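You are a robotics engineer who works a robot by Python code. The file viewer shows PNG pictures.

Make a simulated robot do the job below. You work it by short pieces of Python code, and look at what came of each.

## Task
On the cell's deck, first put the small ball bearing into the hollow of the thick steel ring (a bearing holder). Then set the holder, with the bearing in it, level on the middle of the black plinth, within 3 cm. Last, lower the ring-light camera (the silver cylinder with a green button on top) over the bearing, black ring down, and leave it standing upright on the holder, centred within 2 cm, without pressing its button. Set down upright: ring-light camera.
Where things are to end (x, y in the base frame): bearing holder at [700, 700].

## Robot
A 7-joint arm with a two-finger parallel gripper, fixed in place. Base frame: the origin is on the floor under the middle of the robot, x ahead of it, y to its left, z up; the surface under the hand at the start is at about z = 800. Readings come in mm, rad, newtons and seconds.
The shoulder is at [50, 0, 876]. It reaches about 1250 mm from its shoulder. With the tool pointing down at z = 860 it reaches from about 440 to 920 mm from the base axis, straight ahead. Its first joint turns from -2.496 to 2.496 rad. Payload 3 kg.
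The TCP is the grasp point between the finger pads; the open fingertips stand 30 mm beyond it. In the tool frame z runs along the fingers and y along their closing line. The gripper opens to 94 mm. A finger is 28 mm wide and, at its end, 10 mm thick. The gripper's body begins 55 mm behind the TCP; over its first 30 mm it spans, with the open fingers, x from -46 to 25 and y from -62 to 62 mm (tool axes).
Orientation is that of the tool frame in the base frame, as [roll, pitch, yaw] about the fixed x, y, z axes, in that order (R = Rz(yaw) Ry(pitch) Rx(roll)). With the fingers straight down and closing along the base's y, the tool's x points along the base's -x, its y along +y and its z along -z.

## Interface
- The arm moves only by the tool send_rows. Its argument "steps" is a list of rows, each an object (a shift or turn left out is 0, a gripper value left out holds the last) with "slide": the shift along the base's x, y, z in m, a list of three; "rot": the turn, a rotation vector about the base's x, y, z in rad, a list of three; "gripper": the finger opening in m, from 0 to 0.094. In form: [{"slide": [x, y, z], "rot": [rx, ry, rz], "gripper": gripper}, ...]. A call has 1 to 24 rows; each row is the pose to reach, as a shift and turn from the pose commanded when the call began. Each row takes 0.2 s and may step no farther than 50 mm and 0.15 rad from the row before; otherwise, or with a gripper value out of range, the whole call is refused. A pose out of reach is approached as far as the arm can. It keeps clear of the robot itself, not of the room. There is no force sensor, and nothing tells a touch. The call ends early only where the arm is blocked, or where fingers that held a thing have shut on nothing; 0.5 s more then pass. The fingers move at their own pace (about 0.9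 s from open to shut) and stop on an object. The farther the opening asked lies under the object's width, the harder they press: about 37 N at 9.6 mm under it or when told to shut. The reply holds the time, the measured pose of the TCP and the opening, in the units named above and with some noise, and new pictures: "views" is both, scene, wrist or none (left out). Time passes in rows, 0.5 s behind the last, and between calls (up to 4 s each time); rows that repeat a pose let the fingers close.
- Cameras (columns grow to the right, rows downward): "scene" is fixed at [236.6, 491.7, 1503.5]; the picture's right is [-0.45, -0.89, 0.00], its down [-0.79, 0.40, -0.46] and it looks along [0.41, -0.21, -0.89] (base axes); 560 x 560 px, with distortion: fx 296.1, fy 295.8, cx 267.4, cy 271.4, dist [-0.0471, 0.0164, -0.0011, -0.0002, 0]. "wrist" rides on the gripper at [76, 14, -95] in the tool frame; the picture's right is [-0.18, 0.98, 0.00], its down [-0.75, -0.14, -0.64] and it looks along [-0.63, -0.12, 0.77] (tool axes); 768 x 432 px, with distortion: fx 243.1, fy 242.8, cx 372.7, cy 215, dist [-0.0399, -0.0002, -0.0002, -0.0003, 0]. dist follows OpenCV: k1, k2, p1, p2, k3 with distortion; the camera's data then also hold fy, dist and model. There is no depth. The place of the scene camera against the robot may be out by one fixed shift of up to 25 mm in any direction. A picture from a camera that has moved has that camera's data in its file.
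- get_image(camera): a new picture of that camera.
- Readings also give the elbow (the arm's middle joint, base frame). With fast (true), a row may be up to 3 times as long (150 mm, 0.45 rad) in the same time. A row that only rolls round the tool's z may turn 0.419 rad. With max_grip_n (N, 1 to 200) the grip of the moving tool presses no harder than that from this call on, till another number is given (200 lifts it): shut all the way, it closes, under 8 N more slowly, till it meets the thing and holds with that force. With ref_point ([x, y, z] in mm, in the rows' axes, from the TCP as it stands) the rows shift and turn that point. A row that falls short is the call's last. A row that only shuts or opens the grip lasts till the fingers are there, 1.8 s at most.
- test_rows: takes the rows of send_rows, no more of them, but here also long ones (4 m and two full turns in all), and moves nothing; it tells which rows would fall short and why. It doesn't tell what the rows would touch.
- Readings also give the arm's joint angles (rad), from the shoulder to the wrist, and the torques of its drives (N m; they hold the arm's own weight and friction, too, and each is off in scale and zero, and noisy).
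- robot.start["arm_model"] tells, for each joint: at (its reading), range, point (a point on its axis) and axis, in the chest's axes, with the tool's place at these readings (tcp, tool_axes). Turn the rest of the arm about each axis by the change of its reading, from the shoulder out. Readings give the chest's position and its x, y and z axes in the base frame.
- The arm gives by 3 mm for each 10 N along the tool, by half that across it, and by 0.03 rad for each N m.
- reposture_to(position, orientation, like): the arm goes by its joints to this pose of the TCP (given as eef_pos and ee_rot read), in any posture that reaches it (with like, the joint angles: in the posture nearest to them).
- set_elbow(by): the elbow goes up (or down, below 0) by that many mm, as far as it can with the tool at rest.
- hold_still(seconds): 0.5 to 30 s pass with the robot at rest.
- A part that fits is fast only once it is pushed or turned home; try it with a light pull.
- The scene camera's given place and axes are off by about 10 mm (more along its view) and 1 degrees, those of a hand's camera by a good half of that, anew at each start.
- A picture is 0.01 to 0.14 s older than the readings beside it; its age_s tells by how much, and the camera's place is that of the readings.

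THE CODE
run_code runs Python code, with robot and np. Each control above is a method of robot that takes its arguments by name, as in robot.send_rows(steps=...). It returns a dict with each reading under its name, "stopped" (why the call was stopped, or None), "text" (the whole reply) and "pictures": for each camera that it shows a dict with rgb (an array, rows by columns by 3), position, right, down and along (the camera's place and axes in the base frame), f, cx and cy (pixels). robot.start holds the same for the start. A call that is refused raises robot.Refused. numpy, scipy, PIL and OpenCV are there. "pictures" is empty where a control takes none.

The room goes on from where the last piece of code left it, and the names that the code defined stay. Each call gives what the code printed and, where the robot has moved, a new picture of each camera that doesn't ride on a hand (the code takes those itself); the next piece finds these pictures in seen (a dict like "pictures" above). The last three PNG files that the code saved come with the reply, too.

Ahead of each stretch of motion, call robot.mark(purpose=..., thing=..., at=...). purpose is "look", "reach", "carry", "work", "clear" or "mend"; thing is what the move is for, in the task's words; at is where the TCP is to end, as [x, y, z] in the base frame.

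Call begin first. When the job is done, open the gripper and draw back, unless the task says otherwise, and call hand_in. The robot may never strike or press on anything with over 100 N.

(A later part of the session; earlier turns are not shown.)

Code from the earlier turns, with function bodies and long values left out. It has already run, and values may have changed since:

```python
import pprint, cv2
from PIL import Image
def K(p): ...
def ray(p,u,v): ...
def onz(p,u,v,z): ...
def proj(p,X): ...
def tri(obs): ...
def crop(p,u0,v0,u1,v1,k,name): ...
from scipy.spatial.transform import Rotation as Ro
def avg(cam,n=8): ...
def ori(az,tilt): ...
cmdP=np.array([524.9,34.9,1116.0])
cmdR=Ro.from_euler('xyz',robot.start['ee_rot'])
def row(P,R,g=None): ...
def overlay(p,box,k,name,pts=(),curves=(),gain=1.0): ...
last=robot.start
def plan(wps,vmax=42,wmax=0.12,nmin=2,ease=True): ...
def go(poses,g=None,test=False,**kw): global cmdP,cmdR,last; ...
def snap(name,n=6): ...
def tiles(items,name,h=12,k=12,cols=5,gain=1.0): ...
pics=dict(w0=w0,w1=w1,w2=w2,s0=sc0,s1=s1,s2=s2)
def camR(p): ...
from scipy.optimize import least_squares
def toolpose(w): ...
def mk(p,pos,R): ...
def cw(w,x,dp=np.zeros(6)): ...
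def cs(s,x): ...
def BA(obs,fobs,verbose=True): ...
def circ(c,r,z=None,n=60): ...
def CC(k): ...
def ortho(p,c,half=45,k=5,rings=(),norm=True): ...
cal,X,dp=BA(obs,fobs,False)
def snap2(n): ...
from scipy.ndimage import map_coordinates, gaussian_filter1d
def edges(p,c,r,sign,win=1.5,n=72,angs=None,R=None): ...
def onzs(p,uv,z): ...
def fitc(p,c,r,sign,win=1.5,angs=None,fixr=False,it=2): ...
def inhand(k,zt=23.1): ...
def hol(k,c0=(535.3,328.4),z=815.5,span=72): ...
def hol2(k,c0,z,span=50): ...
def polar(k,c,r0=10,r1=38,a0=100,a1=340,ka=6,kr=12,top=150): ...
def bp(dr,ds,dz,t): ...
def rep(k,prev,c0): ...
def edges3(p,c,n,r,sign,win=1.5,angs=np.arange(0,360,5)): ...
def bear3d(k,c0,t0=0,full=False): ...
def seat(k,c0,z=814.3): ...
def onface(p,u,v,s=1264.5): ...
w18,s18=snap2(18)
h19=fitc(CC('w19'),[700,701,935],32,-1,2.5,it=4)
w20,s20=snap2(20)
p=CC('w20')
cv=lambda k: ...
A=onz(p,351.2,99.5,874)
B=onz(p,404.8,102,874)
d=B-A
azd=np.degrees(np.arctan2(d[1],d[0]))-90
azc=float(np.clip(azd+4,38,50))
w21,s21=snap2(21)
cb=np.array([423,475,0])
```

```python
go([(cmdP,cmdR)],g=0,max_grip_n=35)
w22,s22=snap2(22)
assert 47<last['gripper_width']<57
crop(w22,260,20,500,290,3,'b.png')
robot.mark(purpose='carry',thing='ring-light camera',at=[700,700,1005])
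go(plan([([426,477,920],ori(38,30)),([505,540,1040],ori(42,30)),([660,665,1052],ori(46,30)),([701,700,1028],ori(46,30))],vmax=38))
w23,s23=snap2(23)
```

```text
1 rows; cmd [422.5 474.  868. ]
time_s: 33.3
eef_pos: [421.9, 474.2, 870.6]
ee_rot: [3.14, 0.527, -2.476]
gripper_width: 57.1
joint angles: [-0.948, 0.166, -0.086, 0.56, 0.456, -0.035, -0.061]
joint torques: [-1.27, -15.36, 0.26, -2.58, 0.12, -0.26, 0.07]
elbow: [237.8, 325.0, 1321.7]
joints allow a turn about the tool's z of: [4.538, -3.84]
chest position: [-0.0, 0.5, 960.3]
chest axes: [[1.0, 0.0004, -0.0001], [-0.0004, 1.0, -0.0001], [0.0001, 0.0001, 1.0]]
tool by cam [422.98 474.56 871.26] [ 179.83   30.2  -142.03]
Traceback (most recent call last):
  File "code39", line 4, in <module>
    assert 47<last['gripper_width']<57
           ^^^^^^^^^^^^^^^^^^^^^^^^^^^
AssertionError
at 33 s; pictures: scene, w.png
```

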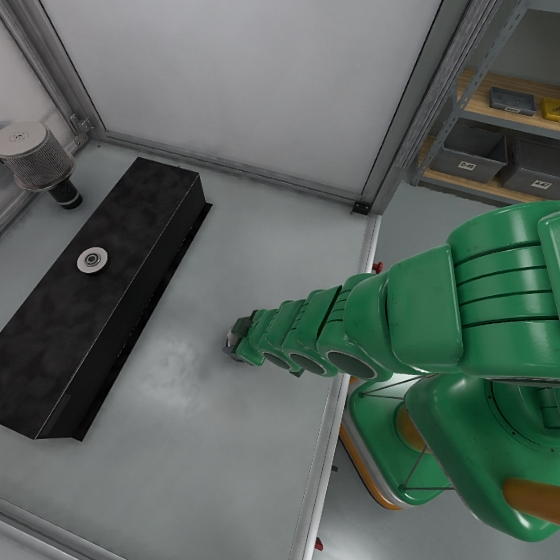

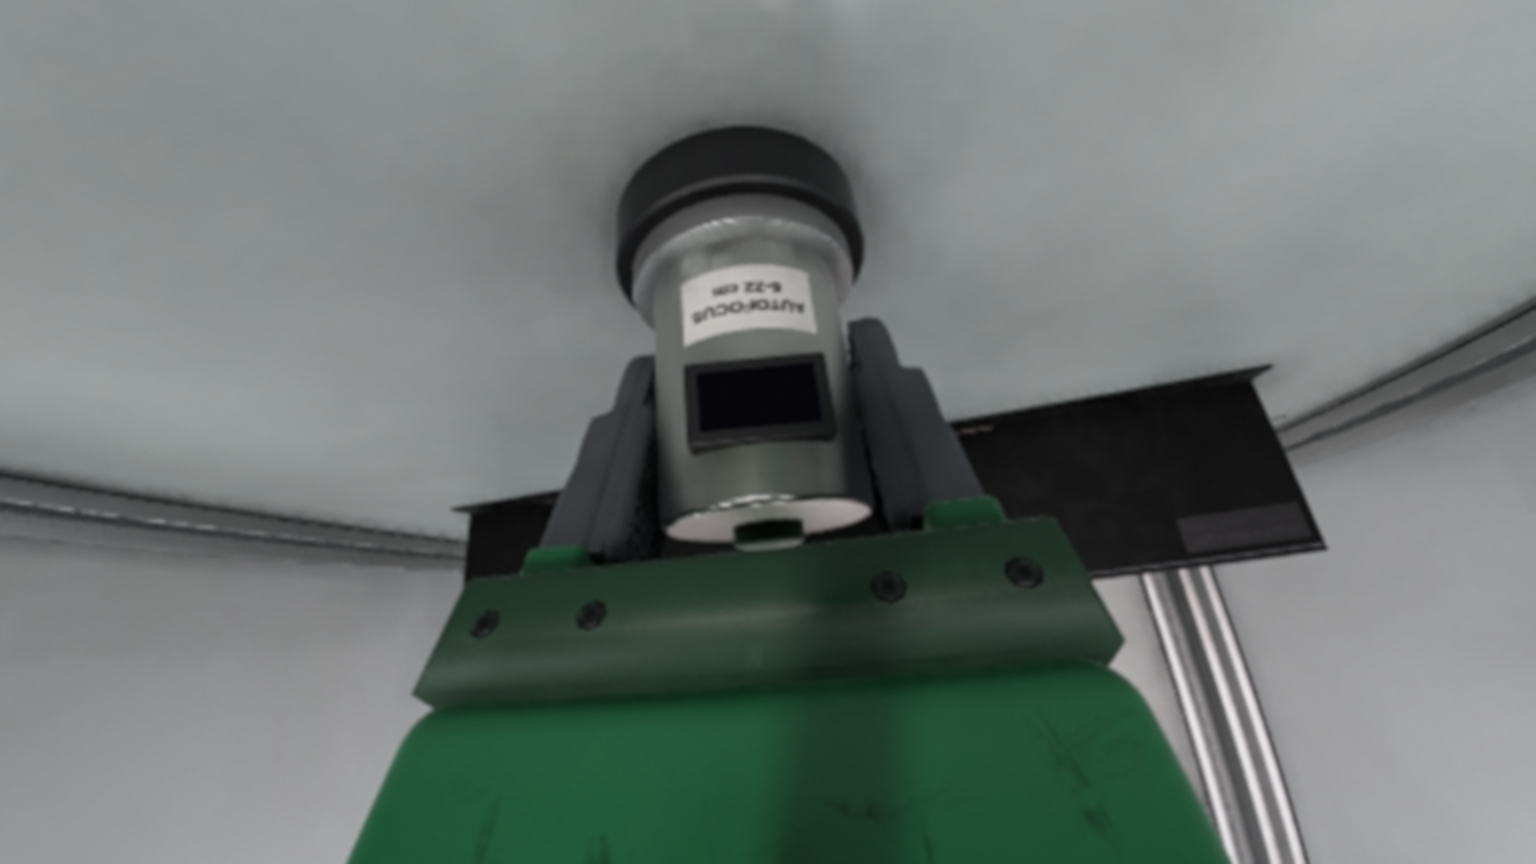

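```python
wq=avg('wrist',6)
im=np.hstack([q['f32'][130:290,290:470] for q in(w22,wq)]);crop((np.clip(im/160,0,1)**.6*255).astype(np.uint8),0,0,360,160,5,'b.png')
p=CC('w21');o=p['position']
for v in(180,200,215):
    r=w21['f32'][v,315:445].mean(1);d=np.diff(r);ul=315.5+d[:25].argmin();ur=315.5+100+d[100:125].argmax()
    a=[np.arctan2(*ray(p,u,v)[1][1::-1]) for u in(ul,ur)];print(v,ul,ur,2*np.hypot(423.5-o[0],475.3-o[1])*np.sin(abs(a[1]-a[0])/2))
```

```text
180 327.5 423.5 53.81302202963325
200 327.5 426.5 53.74996263229873
215 328.5 429.5 53.57468958650482
at 33 s; pictures: b.png
```

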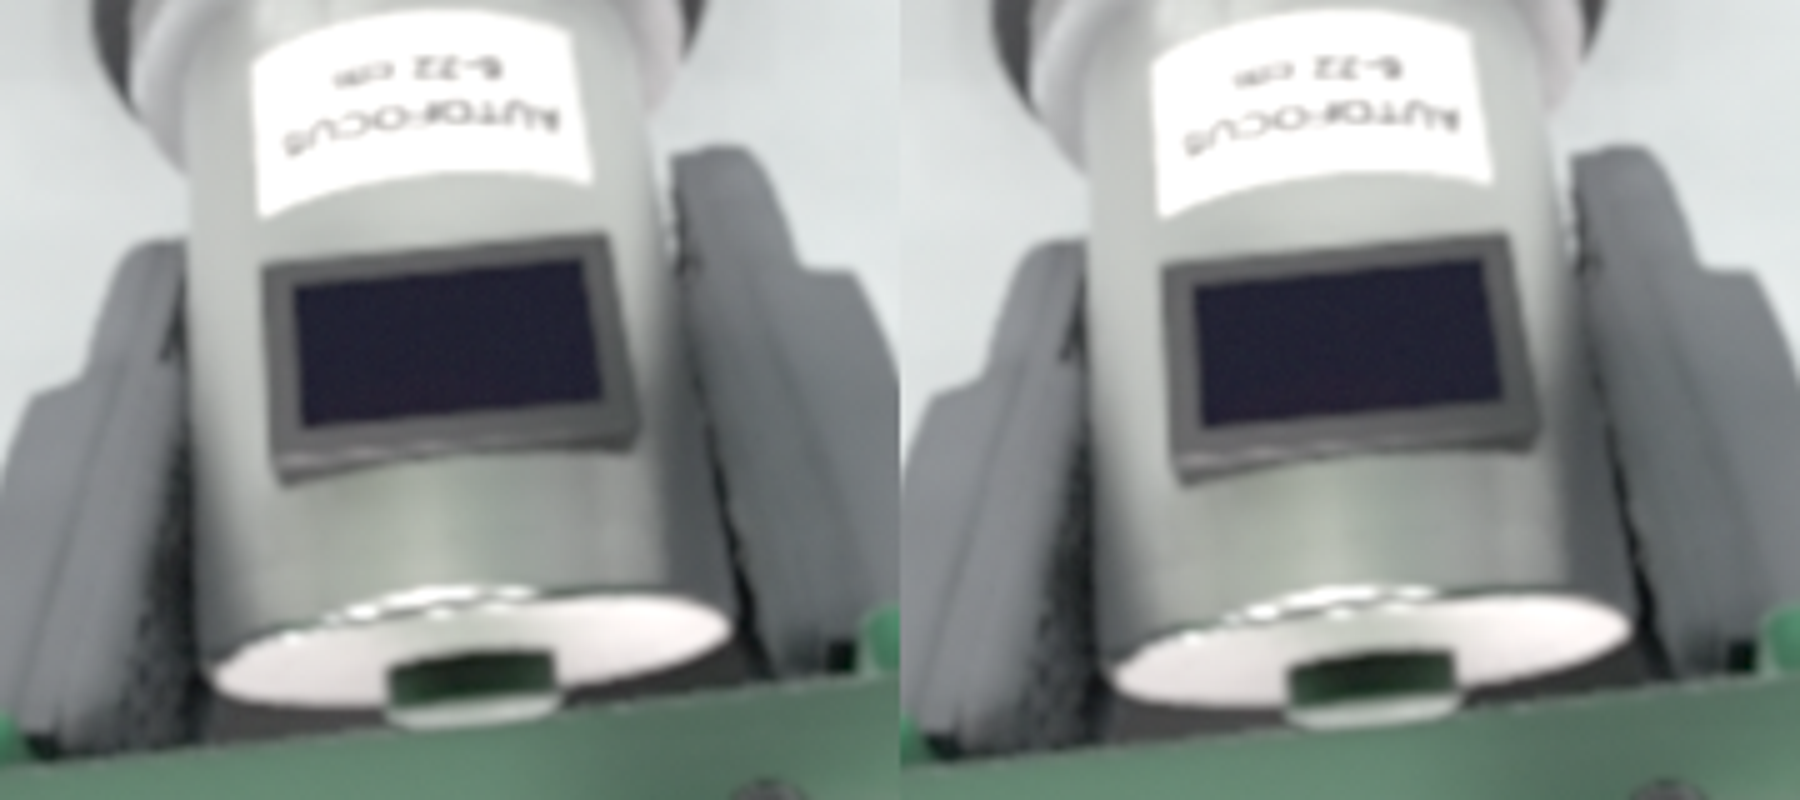

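```python
robot.mark(purpose='carry',thing='ring-light camera',at=[700,700,1005])
go(plan([([424,475.5,905],ori(38,30))],vmax=25))
w23,s23=snap2(23)
def shift(a,b,box):
    u0,v0,u1,v1=box;T=a['f32'][v0:v1,u0:u1].mean(2).astype(np.float32);I=b['f32'][v0-15:v1+15,u0-15:u1+15].mean(2).astype(np.float32)
    m=cv2.matchTemplate(cv2.resize(I,None,fx=4,fy=4,interpolation=cv2.INTER_CUBIC),cv2.resize(T,None,fx=4,fy=4,interpolation=cv2.INTER_CUBIC),cv2.TM_CCOEFF_NORMED);_,s,_,l=cv2.minMaxLoc(m);return np.array(l)/4-15,round(s,2)
boxes=[(335,125,415,178),(338,172,422,230),(350,240,420,272)]
print([shift(w22,w23,b) for b in boxes])
```

```text
4 rows; cmd [424.  475.5 905. ]
time_s: 34.6
eef_pos: [425.5, 473.9, 906.0]
ee_rot: [3.14, 0.527, -2.476]
gripper_width: 57.1
joint angles: [-0.932, 0.143, -0.11, 0.553, 0.463, 0.0, -0.051]
joint torques: [-1.01, -23.36, 0.91, -8.14, -0.06, -1.85, -0.12]
elbow: [223.1, 315.0, 1346.7]
joints allow a turn about the tool's z of: [5.411, -5.236]
chest position: [0.1, 0.5, 960.3]
chest axes: [[1.0, 0.0004, -0.0001], [-0.0004, 1.0, -0.0001], [0.0001, 0.0001, 1.0]]
tool by cam [424.58 475.3  906.94] [ 179.85   30.13 -141.85]
[(array([0., 0.]), 1.0), (array([0., 0.]), 1.0), (array([-0.25,  0.25]), 0.99)]
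at 35 s; pictures: scene, w.png
```

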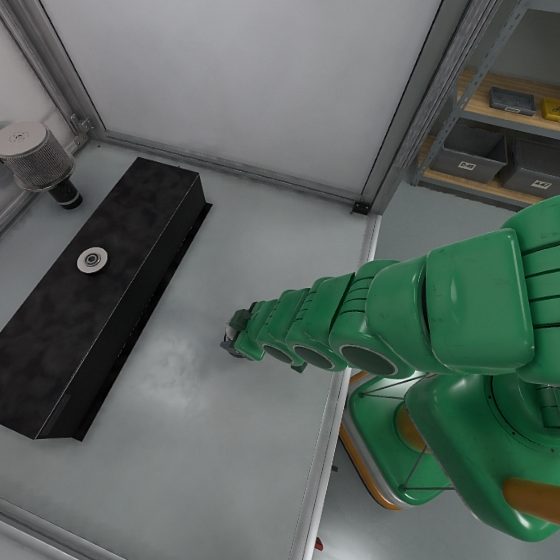

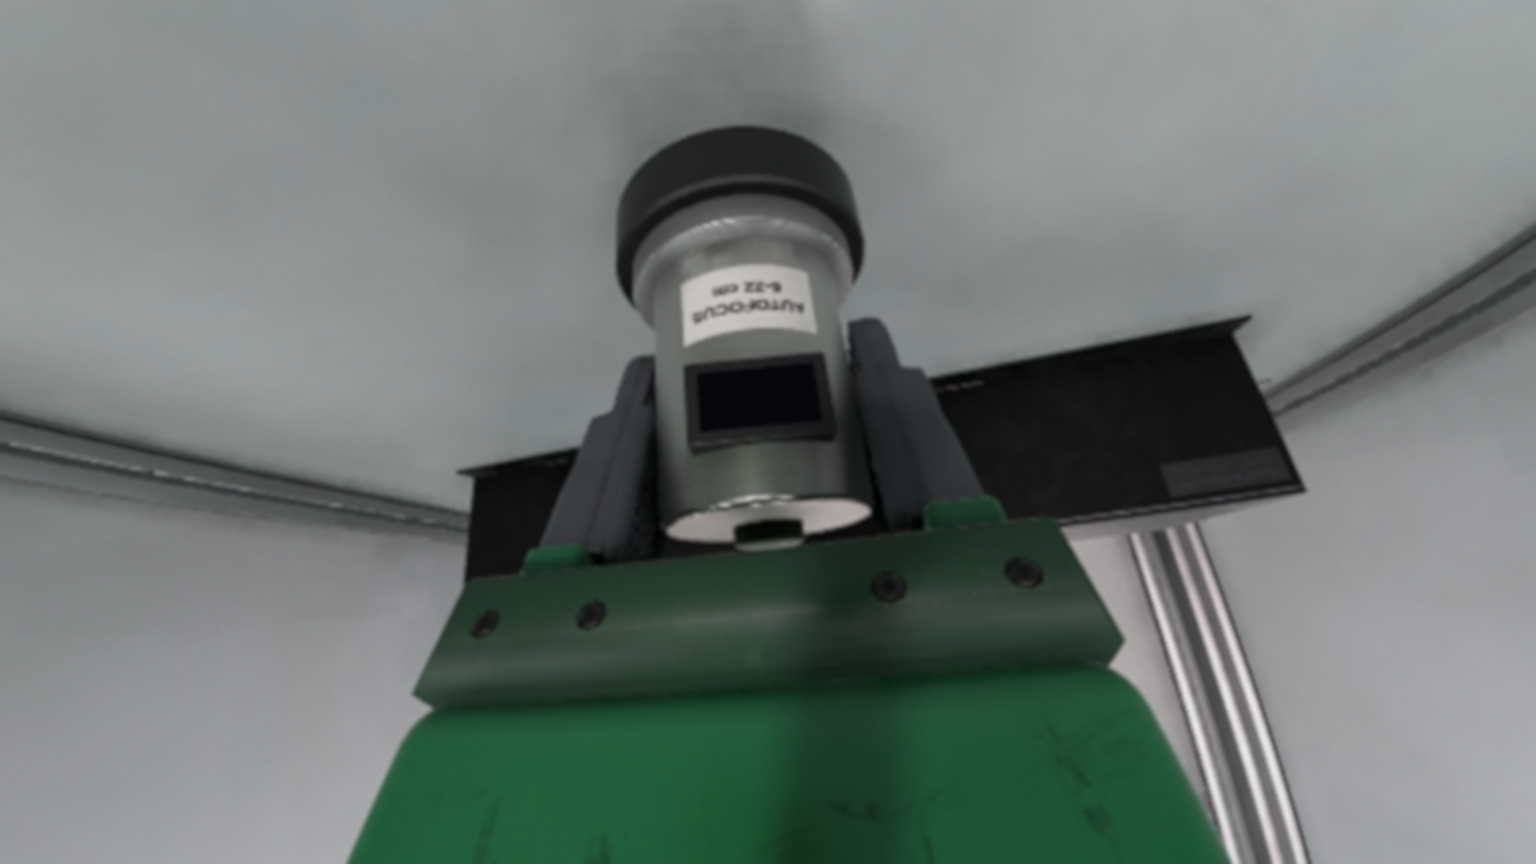

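```python
robot.mark(purpose='carry',thing='ring-light camera',at=[701,700,1005])
go(plan([([500,535,1035],ori(42,30)),([660,665,1054],ori(46,30)),([701,700,1036],ori(46,30))],vmax=38))
w24,s24=snap2(24)
print([shift(w22,w24,b) for b in boxes])
p=CC('w24');h=fitc(p,[700.5,701.5,935],32.2,-1,3,it=4,angs=np.arange(165,290,3),fixr=True);print(h)
overlay(w24,(270,0,470,140),6,'b.png',curves=[proj(p,circ(h[0],32.2))],gain=1.4)
```

```text
14 rows; cmd [ 701.  700. 1036.]
time_s: 38.4
eef_pos: [702.0, 700.3, 1036.4]
ee_rot: [-3.141, 0.522, -2.337]
gripper_width: 57.1
joint angles: [-0.693, 0.431, -0.086, -0.002, 0.014, 0.443, 0.066]
joint torques: [-1.15, -36.32, -0.01, -13.97, -0.19, -1.8, 0.11]
elbow: [443.6, 406.6, 1225.1]
joints allow a turn about the tool's z of: [2.967, -2.967]
chest position: [0.1, 0.5, 960.3]
chest axes: [[1.0, 0.0004, -0.0001], [-0.0004, 1.0, -0.0001], [0.0001, 0.0001, 1.0]]
tool by cam [ 700.88  701.52 1037.28] [-179.88   29.92 -133.87]
[(array([0.25, 0.  ]), 0.93), (array([ 0.25, -0.75]), 0.92), (array([0.  , 0.25]), 0.7)]
(array([699.65, 701.99, 935.  ]), 32.2, 0.41, 42)
at 38 s; pictures: scene, w.png, b.png
```

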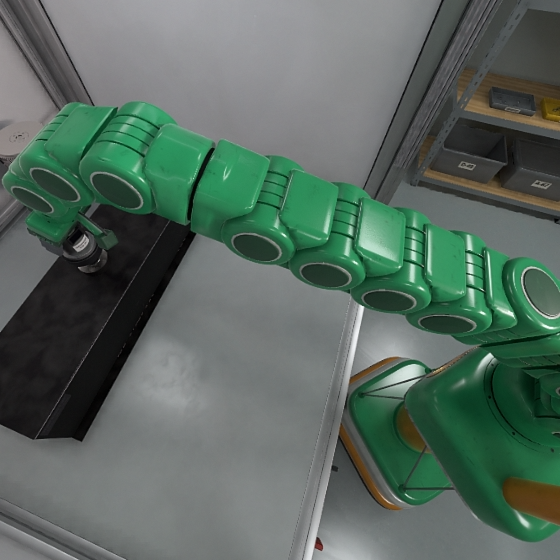

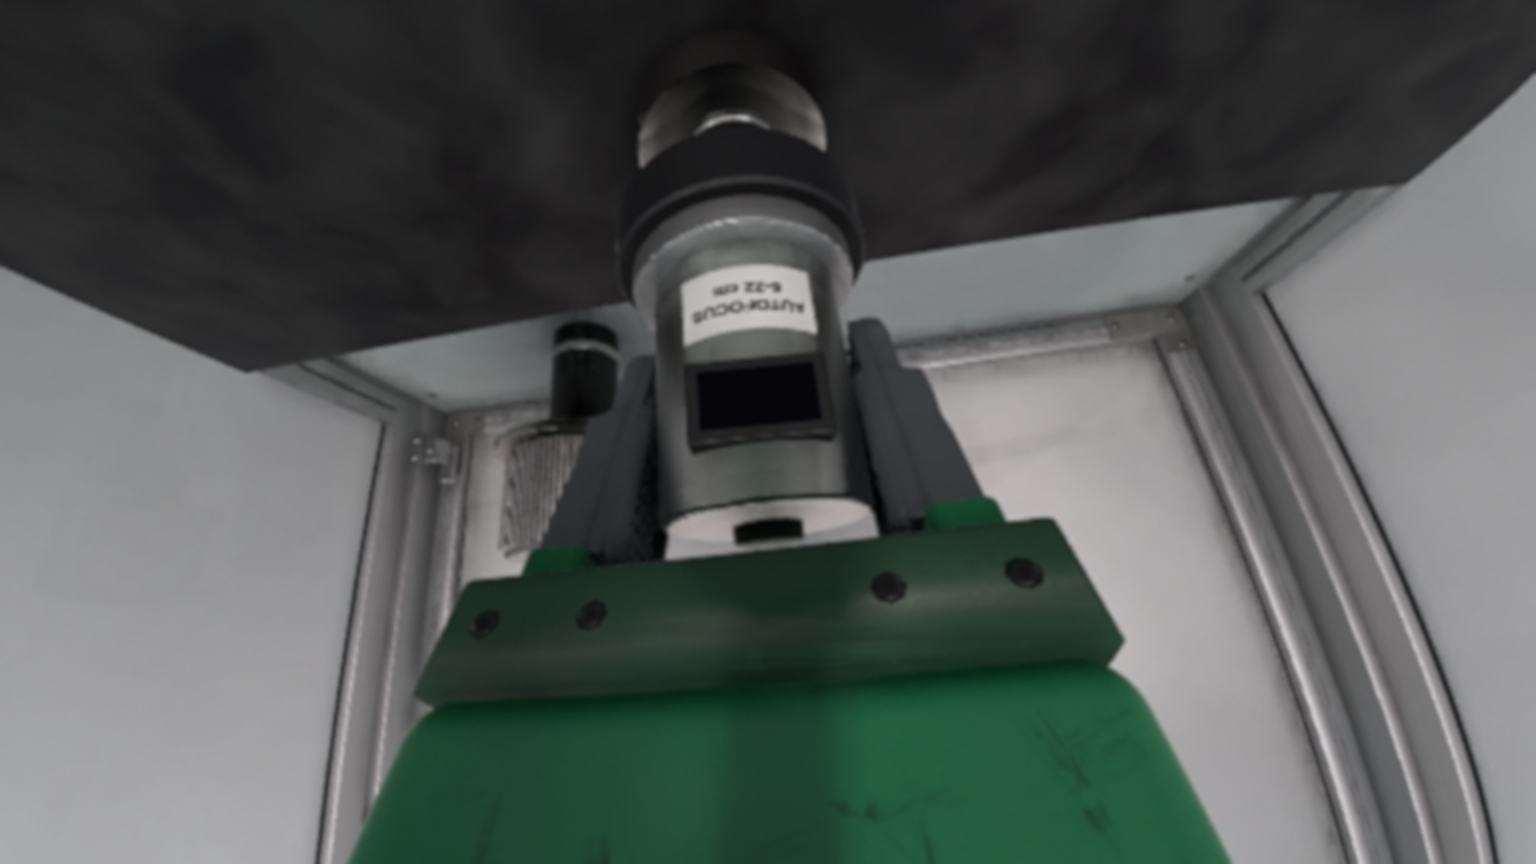

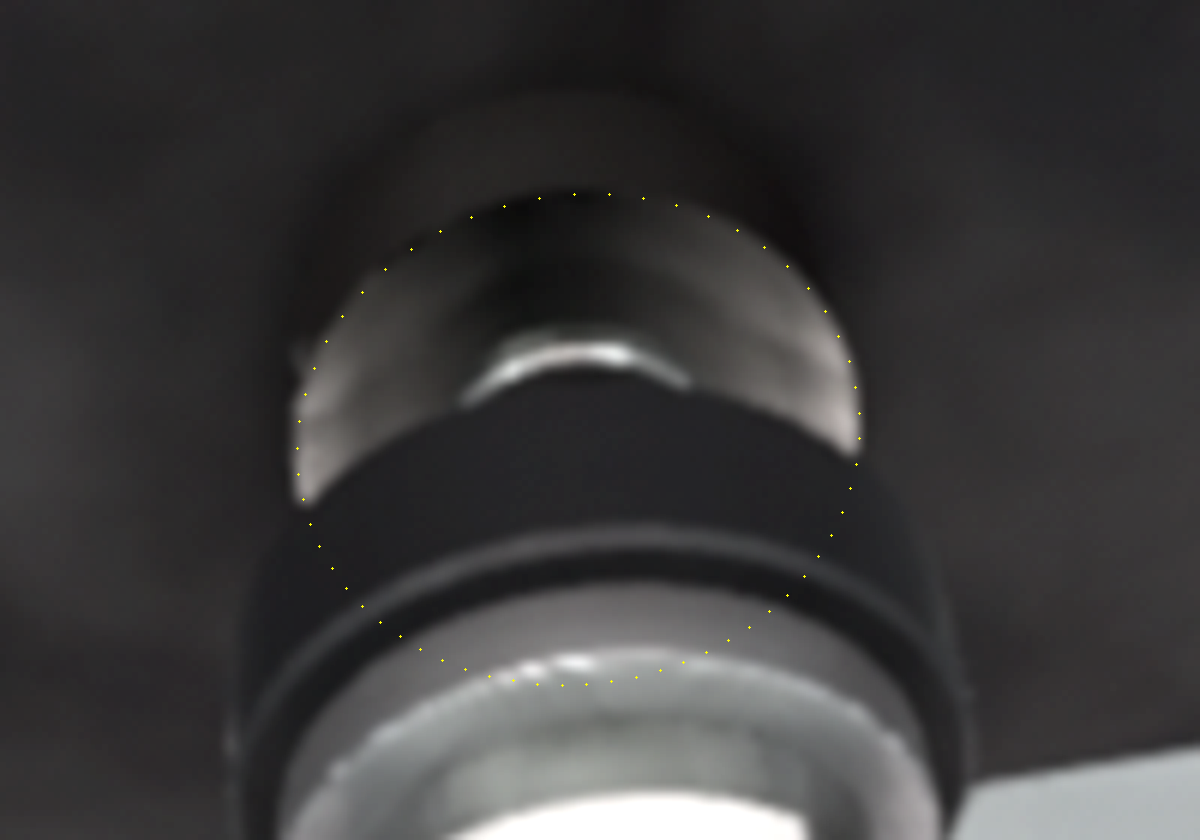

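```python
robot.mark(purpose='carry',thing='ring-light camera',at=[700,700,1005])
go([(np.array([700,700,z]),cmdR) for z in(1026,1015,1008,1004.3)])
w25,s25=snap2(25)
print([shift(w24,w25,b) for b in boxes])
crop(s25,45,205,125,285,12,'c.png')
overlay(w25,(270,0,470,140),6,'b.png',gain=2.5)
```

```text
4 rows; cmd [ 700.   700.  1004.3]
time_s: 39.5
eef_pos: [700.7, 699.8, 1009.3]
ee_rot: [-3.141, 0.529, -2.341]
gripper_width: 57.1
joint angles: [-0.684, 0.417, -0.094, 0.04, 0.023, 0.4, 0.072]
joint torques: [-1.67, -6.01, -0.92, -0.74, 0.14, 4.68, 0.07]
elbow: [438.6, 407.1, 1225.9]
joints allow a turn about the tool's z of: [2.967, -3.142]
chest position: [-0.0, 0.5, 960.3]
chest axes: [[1.0, 0.0004, 0.0], [-0.0004, 1.0, 0.0], [0.0, 0.0, 1.0]]
tool by cam [ 700.6   701.39 1010.04] [-179.84   30.3  -133.86]
[(array([0., 0.]), 1.0), (array([0., 0.]), 0.99), (array([0., 0.]), 1.0)]
at 40 s; pictures: scene, w.png, c.png, b.png
```

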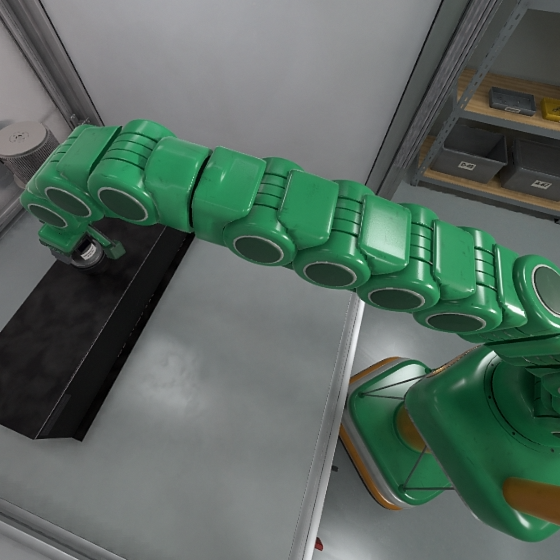

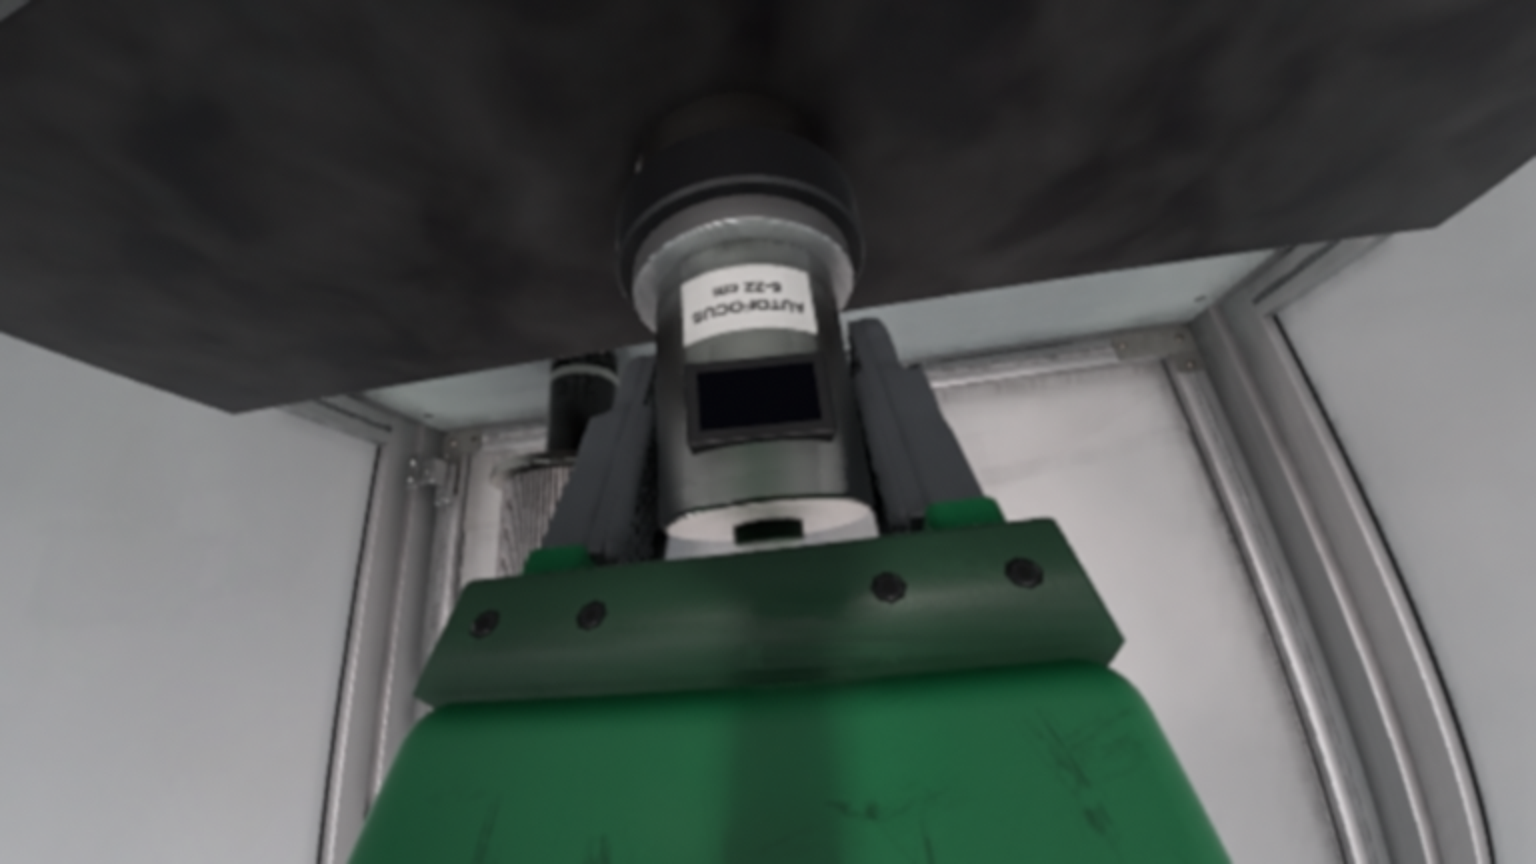

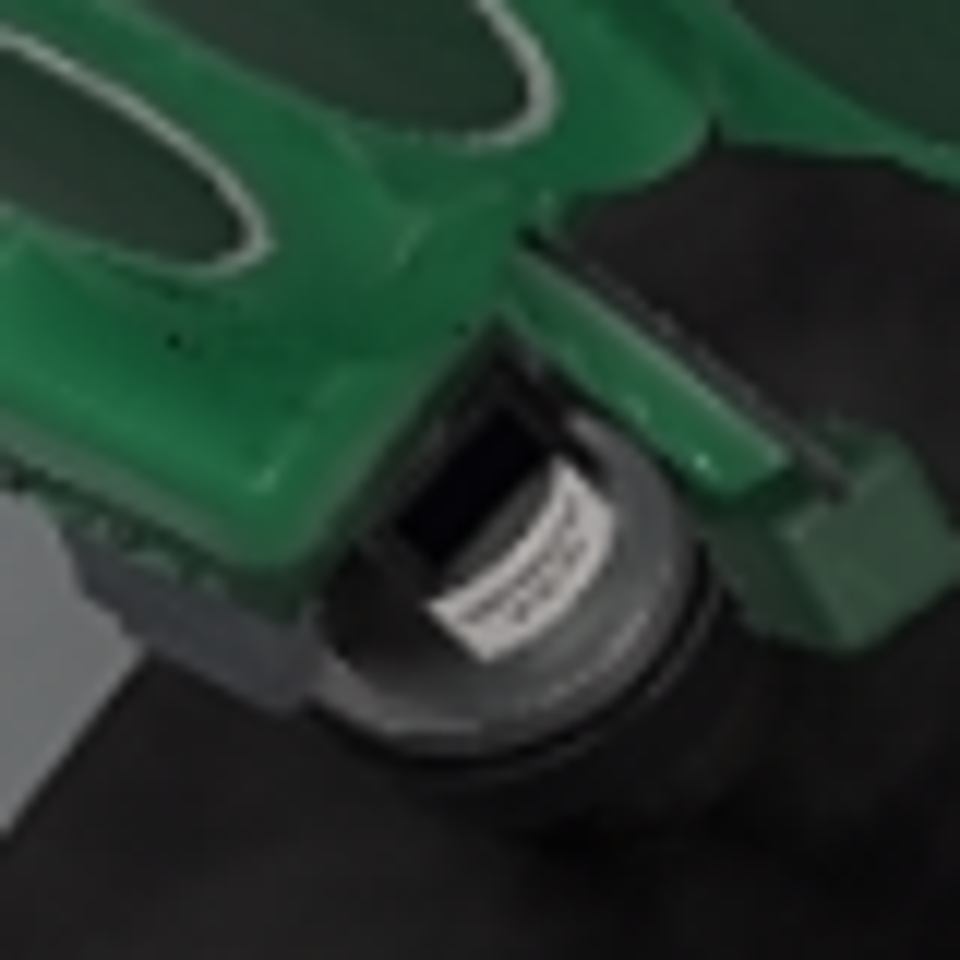

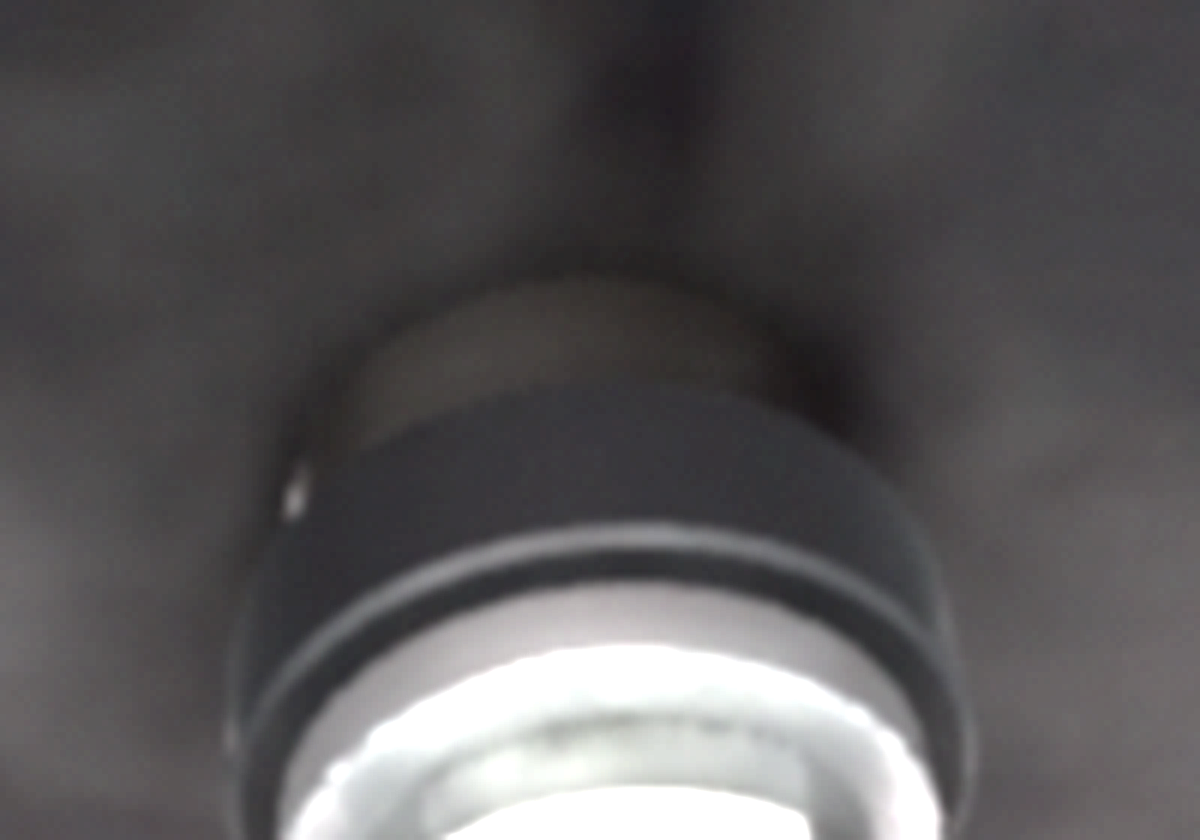

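```python
p=CC('w24');o=p['position'];P,R=toolpose(w24);zb=P[2]-71.5
q=dict(p);q['rgb']=(np.clip(p['f32']/110,0,1)**.7*255).astype(np.uint8)
Image.fromarray(np.hstack([ortho(q,[701.2,701.8,2*935.3-zb],50,8,[(17.5,0),(27,0),(37.5,0)],norm=False),ortho(q,[699.6,701.6,935.3],50,8,[(32,0),(17.5,3),(32,-16)],norm=False)])).save('a.png')
p=CC('w25');q=dict(p);q['rgb']=(np.clip((p['f32']-10)/35,0,1)*255).astype(np.uint8)
overlay(q,(290,30,450,160),8,'b.png',curves=[proj(p,circ([700.1,701.4,z],r,None,90)) for r,z in((32,919.3),(37.5,939),(37.5,957))])
for k,cs_ in(('w17',[(113.5,240),(733,153.3)]),('w18',[(110.5,252),(740,164.5)]),('w24',[(123,186),(701,91.5)]),('w25',[(116,207),(719,113)])):
    p=CC(k)
    for z in(919,):
        A,B=[onz(p,*c,z) for c in cs_];L=np.linalg.norm(A-B);print(k,A,B,round(L,1),'z for 660:',round(p['position'][2]-(p['position'][2]-z)*660/L,2))
tiles([(w18,110.5,252,'A'),(w18,740,164.5,'B'),(w24,123,186,'A'),(w24,701,91.5,'B'),(w25,116,207,'A'),(w25,719,113,'B')],'c.png',k=10,cols=6)
```

```text
w17 [991.48 533.22 919.  ] [ 530.02 1005.51  919.  ] 660.3 z for 660: 919.04
w18 [986.21 533.42 919.  ] [531.68 996.59 919.  ] 648.9 z for 660: 917.64
w24 [989.05 533.6  919.  ] [531.61 996.82 919.  ] 651.0 z for 660: 916.76
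w25 [994.98 531.8  919.  ] [ 529.24 1001.72  919.  ] 661.6 z for 660: 919.33
at 40 s; pictures: a.png, b.png, c.png
```

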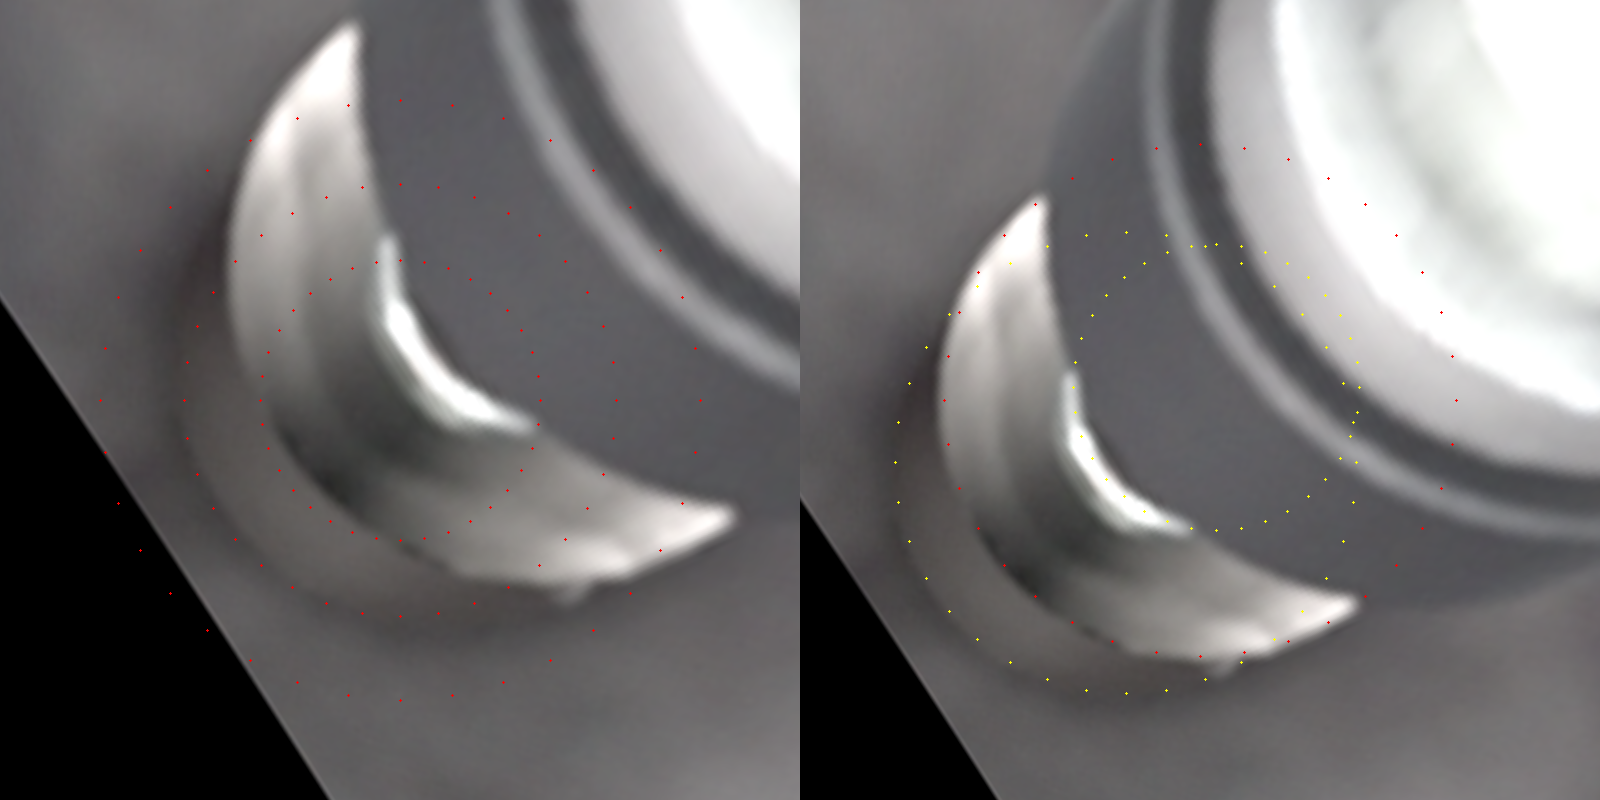

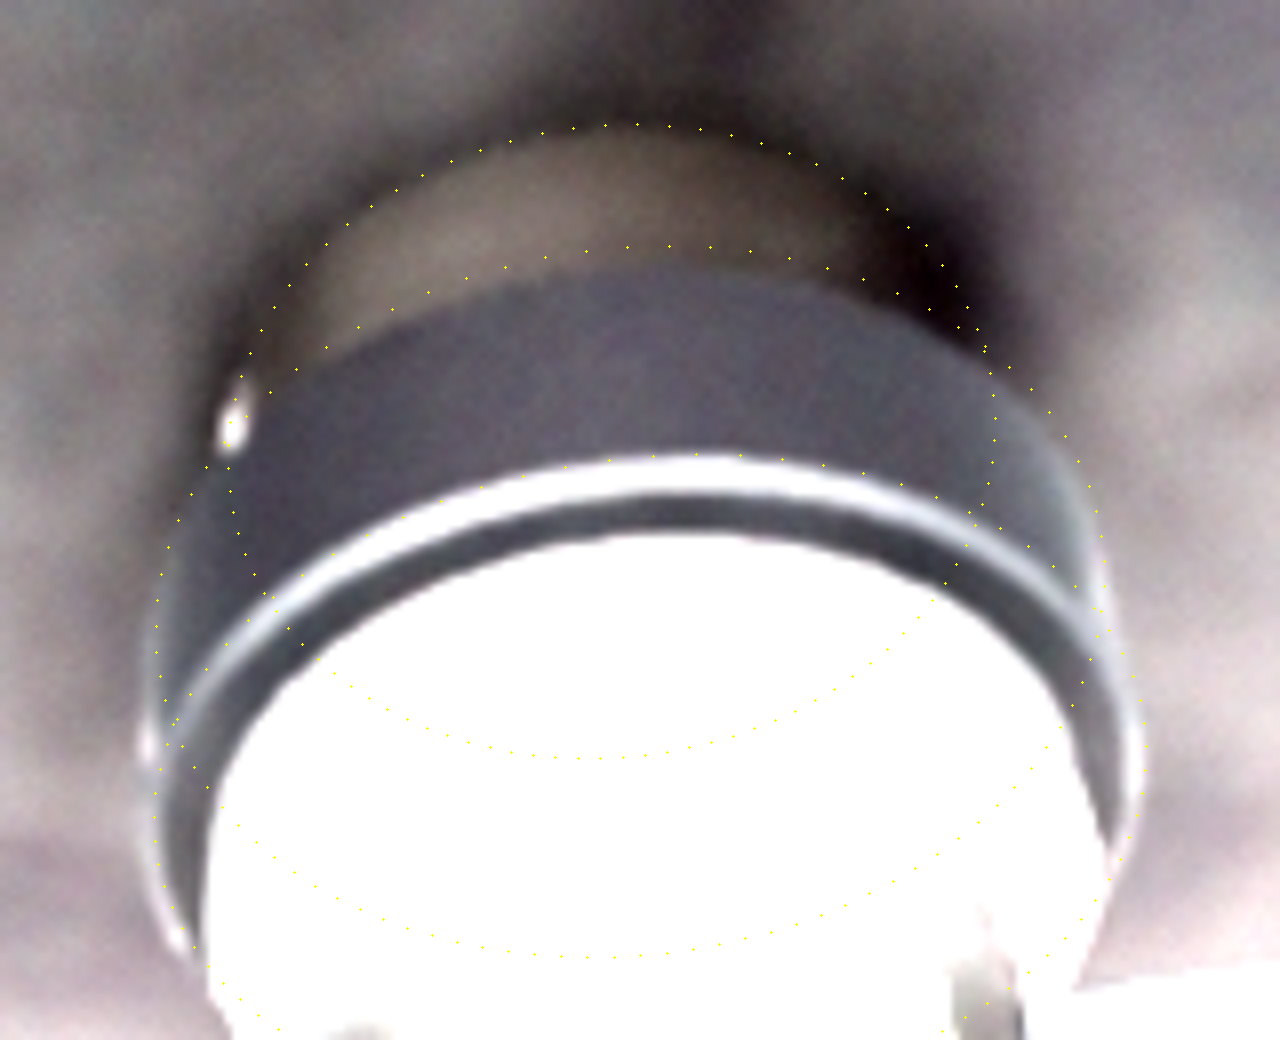

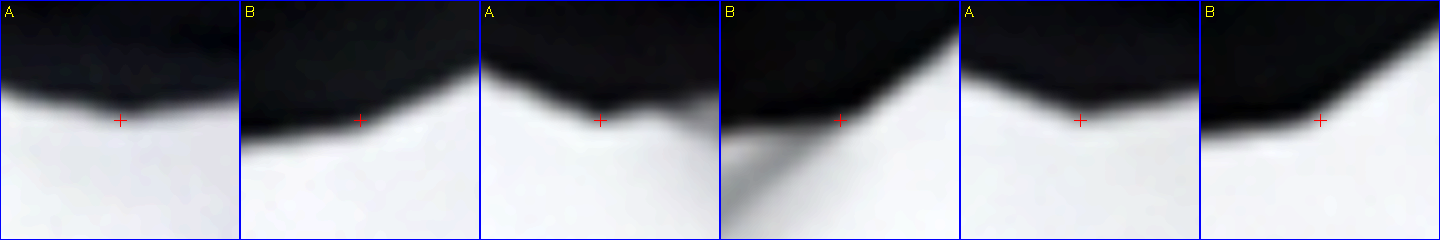

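```python
robot.mark(purpose='work',thing='ring-light camera',at=[701,701,1006])
e46=np.array([np.cos(np.radians(46)),np.sin(np.radians(46)),0]);t46=np.array([-e46[1],e46[0],0])
Bc=np.array([700,700,1008.5-71.5])+.3*t46;off=ori(46,30).inv().apply([0,0,-71.5])
def cp(dr,dz,t):
    R=ori(46,30+t);return (Bc+dr*e46+[0,0,dz]-R.apply(off),R)
go([cp(*a) for a in[(-.5,1.5,1),(-2.5,1.5,4),(-2.5,-.3,4),(-.5,-.4,4),(1.5,-.5,4)]])
w26,s26=snap2(26)
go([cp(*a) for a in[(1.5,-1.6,3),(1.5,-2.5,1.3),(1.5,-3,0)]])
w27,s27=snap2(27)
print([shift(w25,w27,b) for b in boxes])
im=np.hstack([q['f32'][30:150,295:445] for q in(w25,w26,w27)]);crop((np.clip((im-10)/45,0,1)*255).astype(np.uint8),0,0,450,120,4,'b.png')
```

```text
5 rows; cmd [ 697.36  697.7  1007.83]
time_s: 40.9
eef_pos: [696.0, 697.1, 1010.1]
ee_rot: [3.135, 0.591, -2.343]
gripper_width: 57.1
joint angles: [-0.675, 0.38, -0.101, 0.106, 0.051, 0.326, 0.07]
joint torques: [-0.45, -16.81, 1.12, -1.26, -0.18, 0.77, 0.06]
elbow: [425.5, 398.8, 1247.5]
joints allow a turn about the tool's z of: [3.142, -3.142]
chest position: [-0.0, 0.5, 960.3]
chest axes: [[1.0, 0.0004, 0.0], [-0.0004, 1.0, -0.0001], [0.0, 0.0001, 1.0]]
tool by cam [ 695.39  696.95 1010.25] [ 179.84   33.87 -133.98]
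3 rows; cmd [ 700.83  701.29 1005.5 ]
time_s: 41.9
eef_pos: [697.2, 700.7, 1009.0]
ee_rot: [3.141, 0.527, -2.339]
gripper_width: 57.1
joint angles: [-0.681, 0.415, -0.096, 0.042, 0.023, 0.398, 0.077]
joint torques: [-0.77, -15.32, 0.85, 12.42, -0.07, 0.62, -0.06]
elbow: [440.2, 409.7, 1225.2]
joints allow a turn about the tool's z of: [2.967, -3.142]
chest position: [-0.0, 0.5, 960.3]
chest axes: [[1.0, 0.0004, 0.0], [-0.0004, 1.0, 0.0], [0.0, 0.0, 1.0]]
tool by cam [ 699.02  702.93 1011.21] [-179.84   30.18 -133.92]
[(array([0., 0.]), 0.99), (array([0., 1.]), 1.0), (array([0.25, 1.  ]), 0.98)]
at 42 s; pictures: scene, w.png, b.png
```

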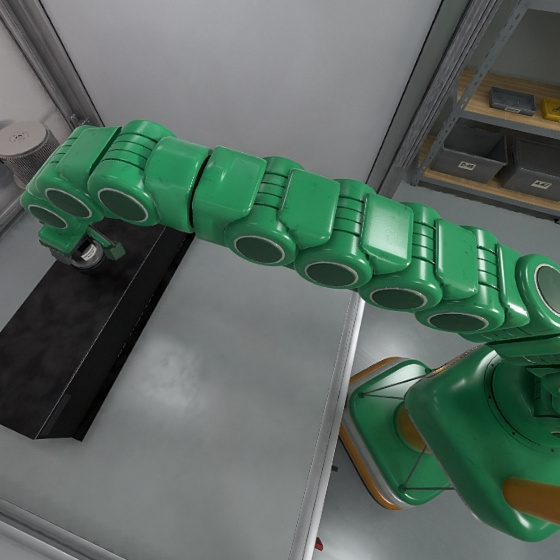

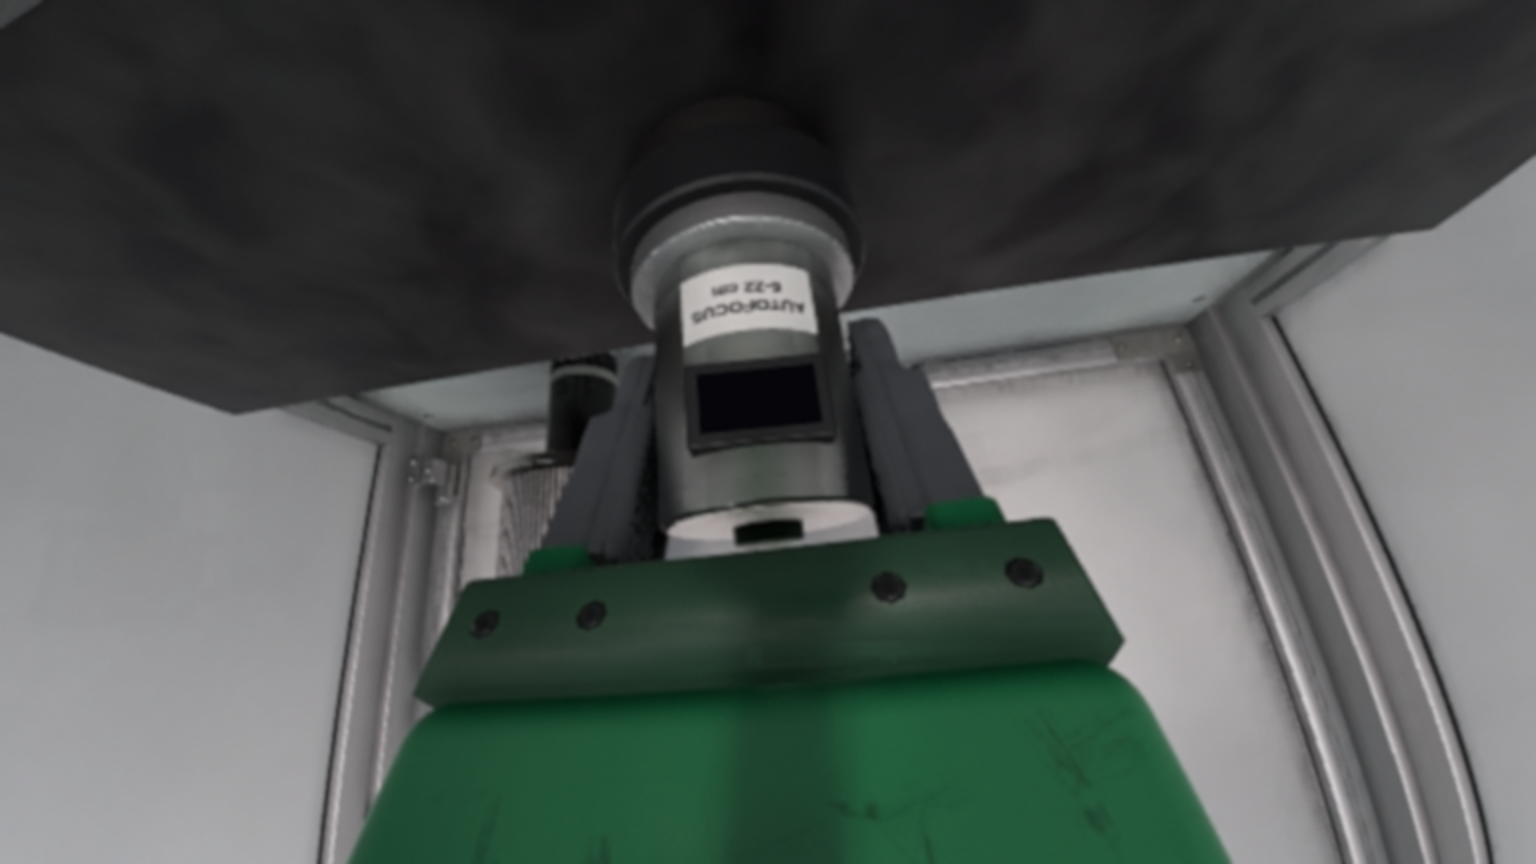

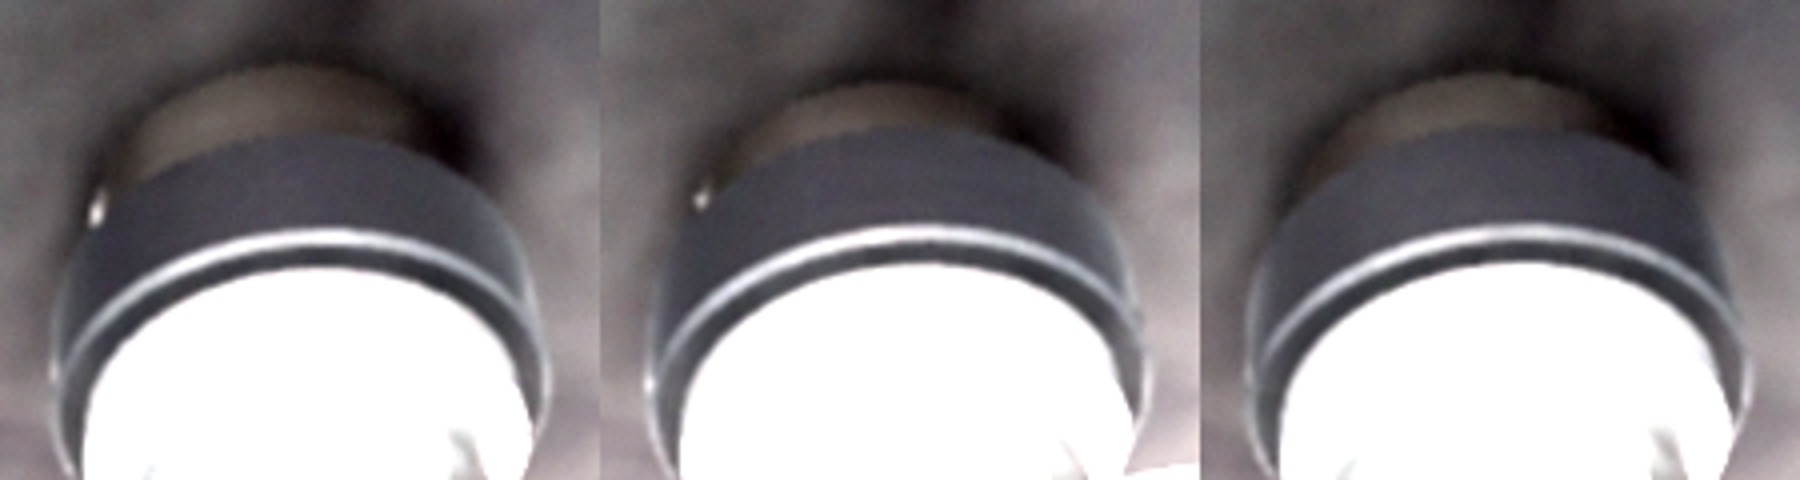

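```python
def cast(p,uv):
    n=cv2.undistortPoints(uv.reshape(-1,1,2).astype(float),K(p),np.array(p['dist'],float))[:,0]
    D=n[:,:1]*p['right']+n[:,1:]*p['down']+p['along'];o=p['position'];T=np.full(len(D),1e9)
    for nn,c in(([0,0,1],800),([1,1,0],1945),([1,-1,0],660),([1,-1,0],-660)):
        t=(c-o@nn)/(D@nn);T=np.where((t>0)&(t<T),t,T)
    t=(919-o[2])/D[:,2];Q=o+D*t[:,None];on=(t>0)&(np.abs(Q[:,0]+Q[:,1]-1402)<146)&(np.abs(Q[:,0]-Q[:,1])<490)&(Q[:,0]+Q[:,1]>1262)
    T=np.where(on,t,T);return o+D*T[:,None],on
from scipy.ndimage import gaussian_filter
def feat(p):
    g=np.log(p['f32'].mean(2)+8);return gaussian_filter(g,1.0)-gaussian_filter(g,6)
def relpose(a,b):
    pa=CC(a);fa,fb=feat(pics[a]),feat(pics[b]);gy,gx=np.gradient(fa);m=np.hypot(gx,gy)>.004
    M=np.ones(fa.shape,np.uint8);cv2.fillPoly(M,[np.array([(290,0),(450,0),(455,150),(520,240),(580,320),(640,432),(150,432),(190,330),(225,275),(280,200)])],0);m&=M>0
    m[:25]=m[-25:]=False;m[:,:12]=m[:,-12:]=False
    vv,uu=np.nonzero(m);Xw,on=cast(pa,np.c_[uu,vv]);P,R=toolpose(pics[b])
    def res(x):
        uv=proj(cw(pics[b],cal,x),Xw);return (map_coordinates(fb,[uv[:,1],uv[:,0]],order=1,mode='nearest')-fa[vv,uu])
    s=least_squares(res,np.ones(6)*.01,loss='cauchy',f_scale=.02,jac=lambda x:np.array([(res(x+e*.1)-res(x-e*.1))/.2 for e in np.eye(6)]).T,max_nfev=40)
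    return P+s.x[:3],(Ro.from_rotvec(s.x[3:]/1000)*R).as_euler('xyz',degrees=True),len(uu)
print('w25',toolpose(w25)[0])
for b in('w24','w26','w27'):print(b,relpose('w25',b))
print([shift(w25,w26,b) for b in boxes+[(330,80,410,110)]],shift(w25,w27,(330,80,410,110)))
```

```text
w25 [ 700.6   701.39 1010.04]
w24 (array([ 701.55,  701.24, 1038.48]), array([-179.83,   29.95, -133.85]), 92352)
w26 (array([ 695.52,  696.5 , 1010.41]), array([ 179.71,   33.92, -134.13]), 92352)
w27 (array([ 699.02,  701.47, 1010.07]), array([-179.81,   30.28, -133.9 ]), 92352)
[(array([0., 0.]), 0.99), (array([0.  , 0.75]), 0.99), (array([0.  , 0.75]), 0.99), (array([ 0., -1.]), 0.99)] (array([-0.25, -1.25]), 0.99)
at 42 s; pictures: none, as the robot has not moved
```

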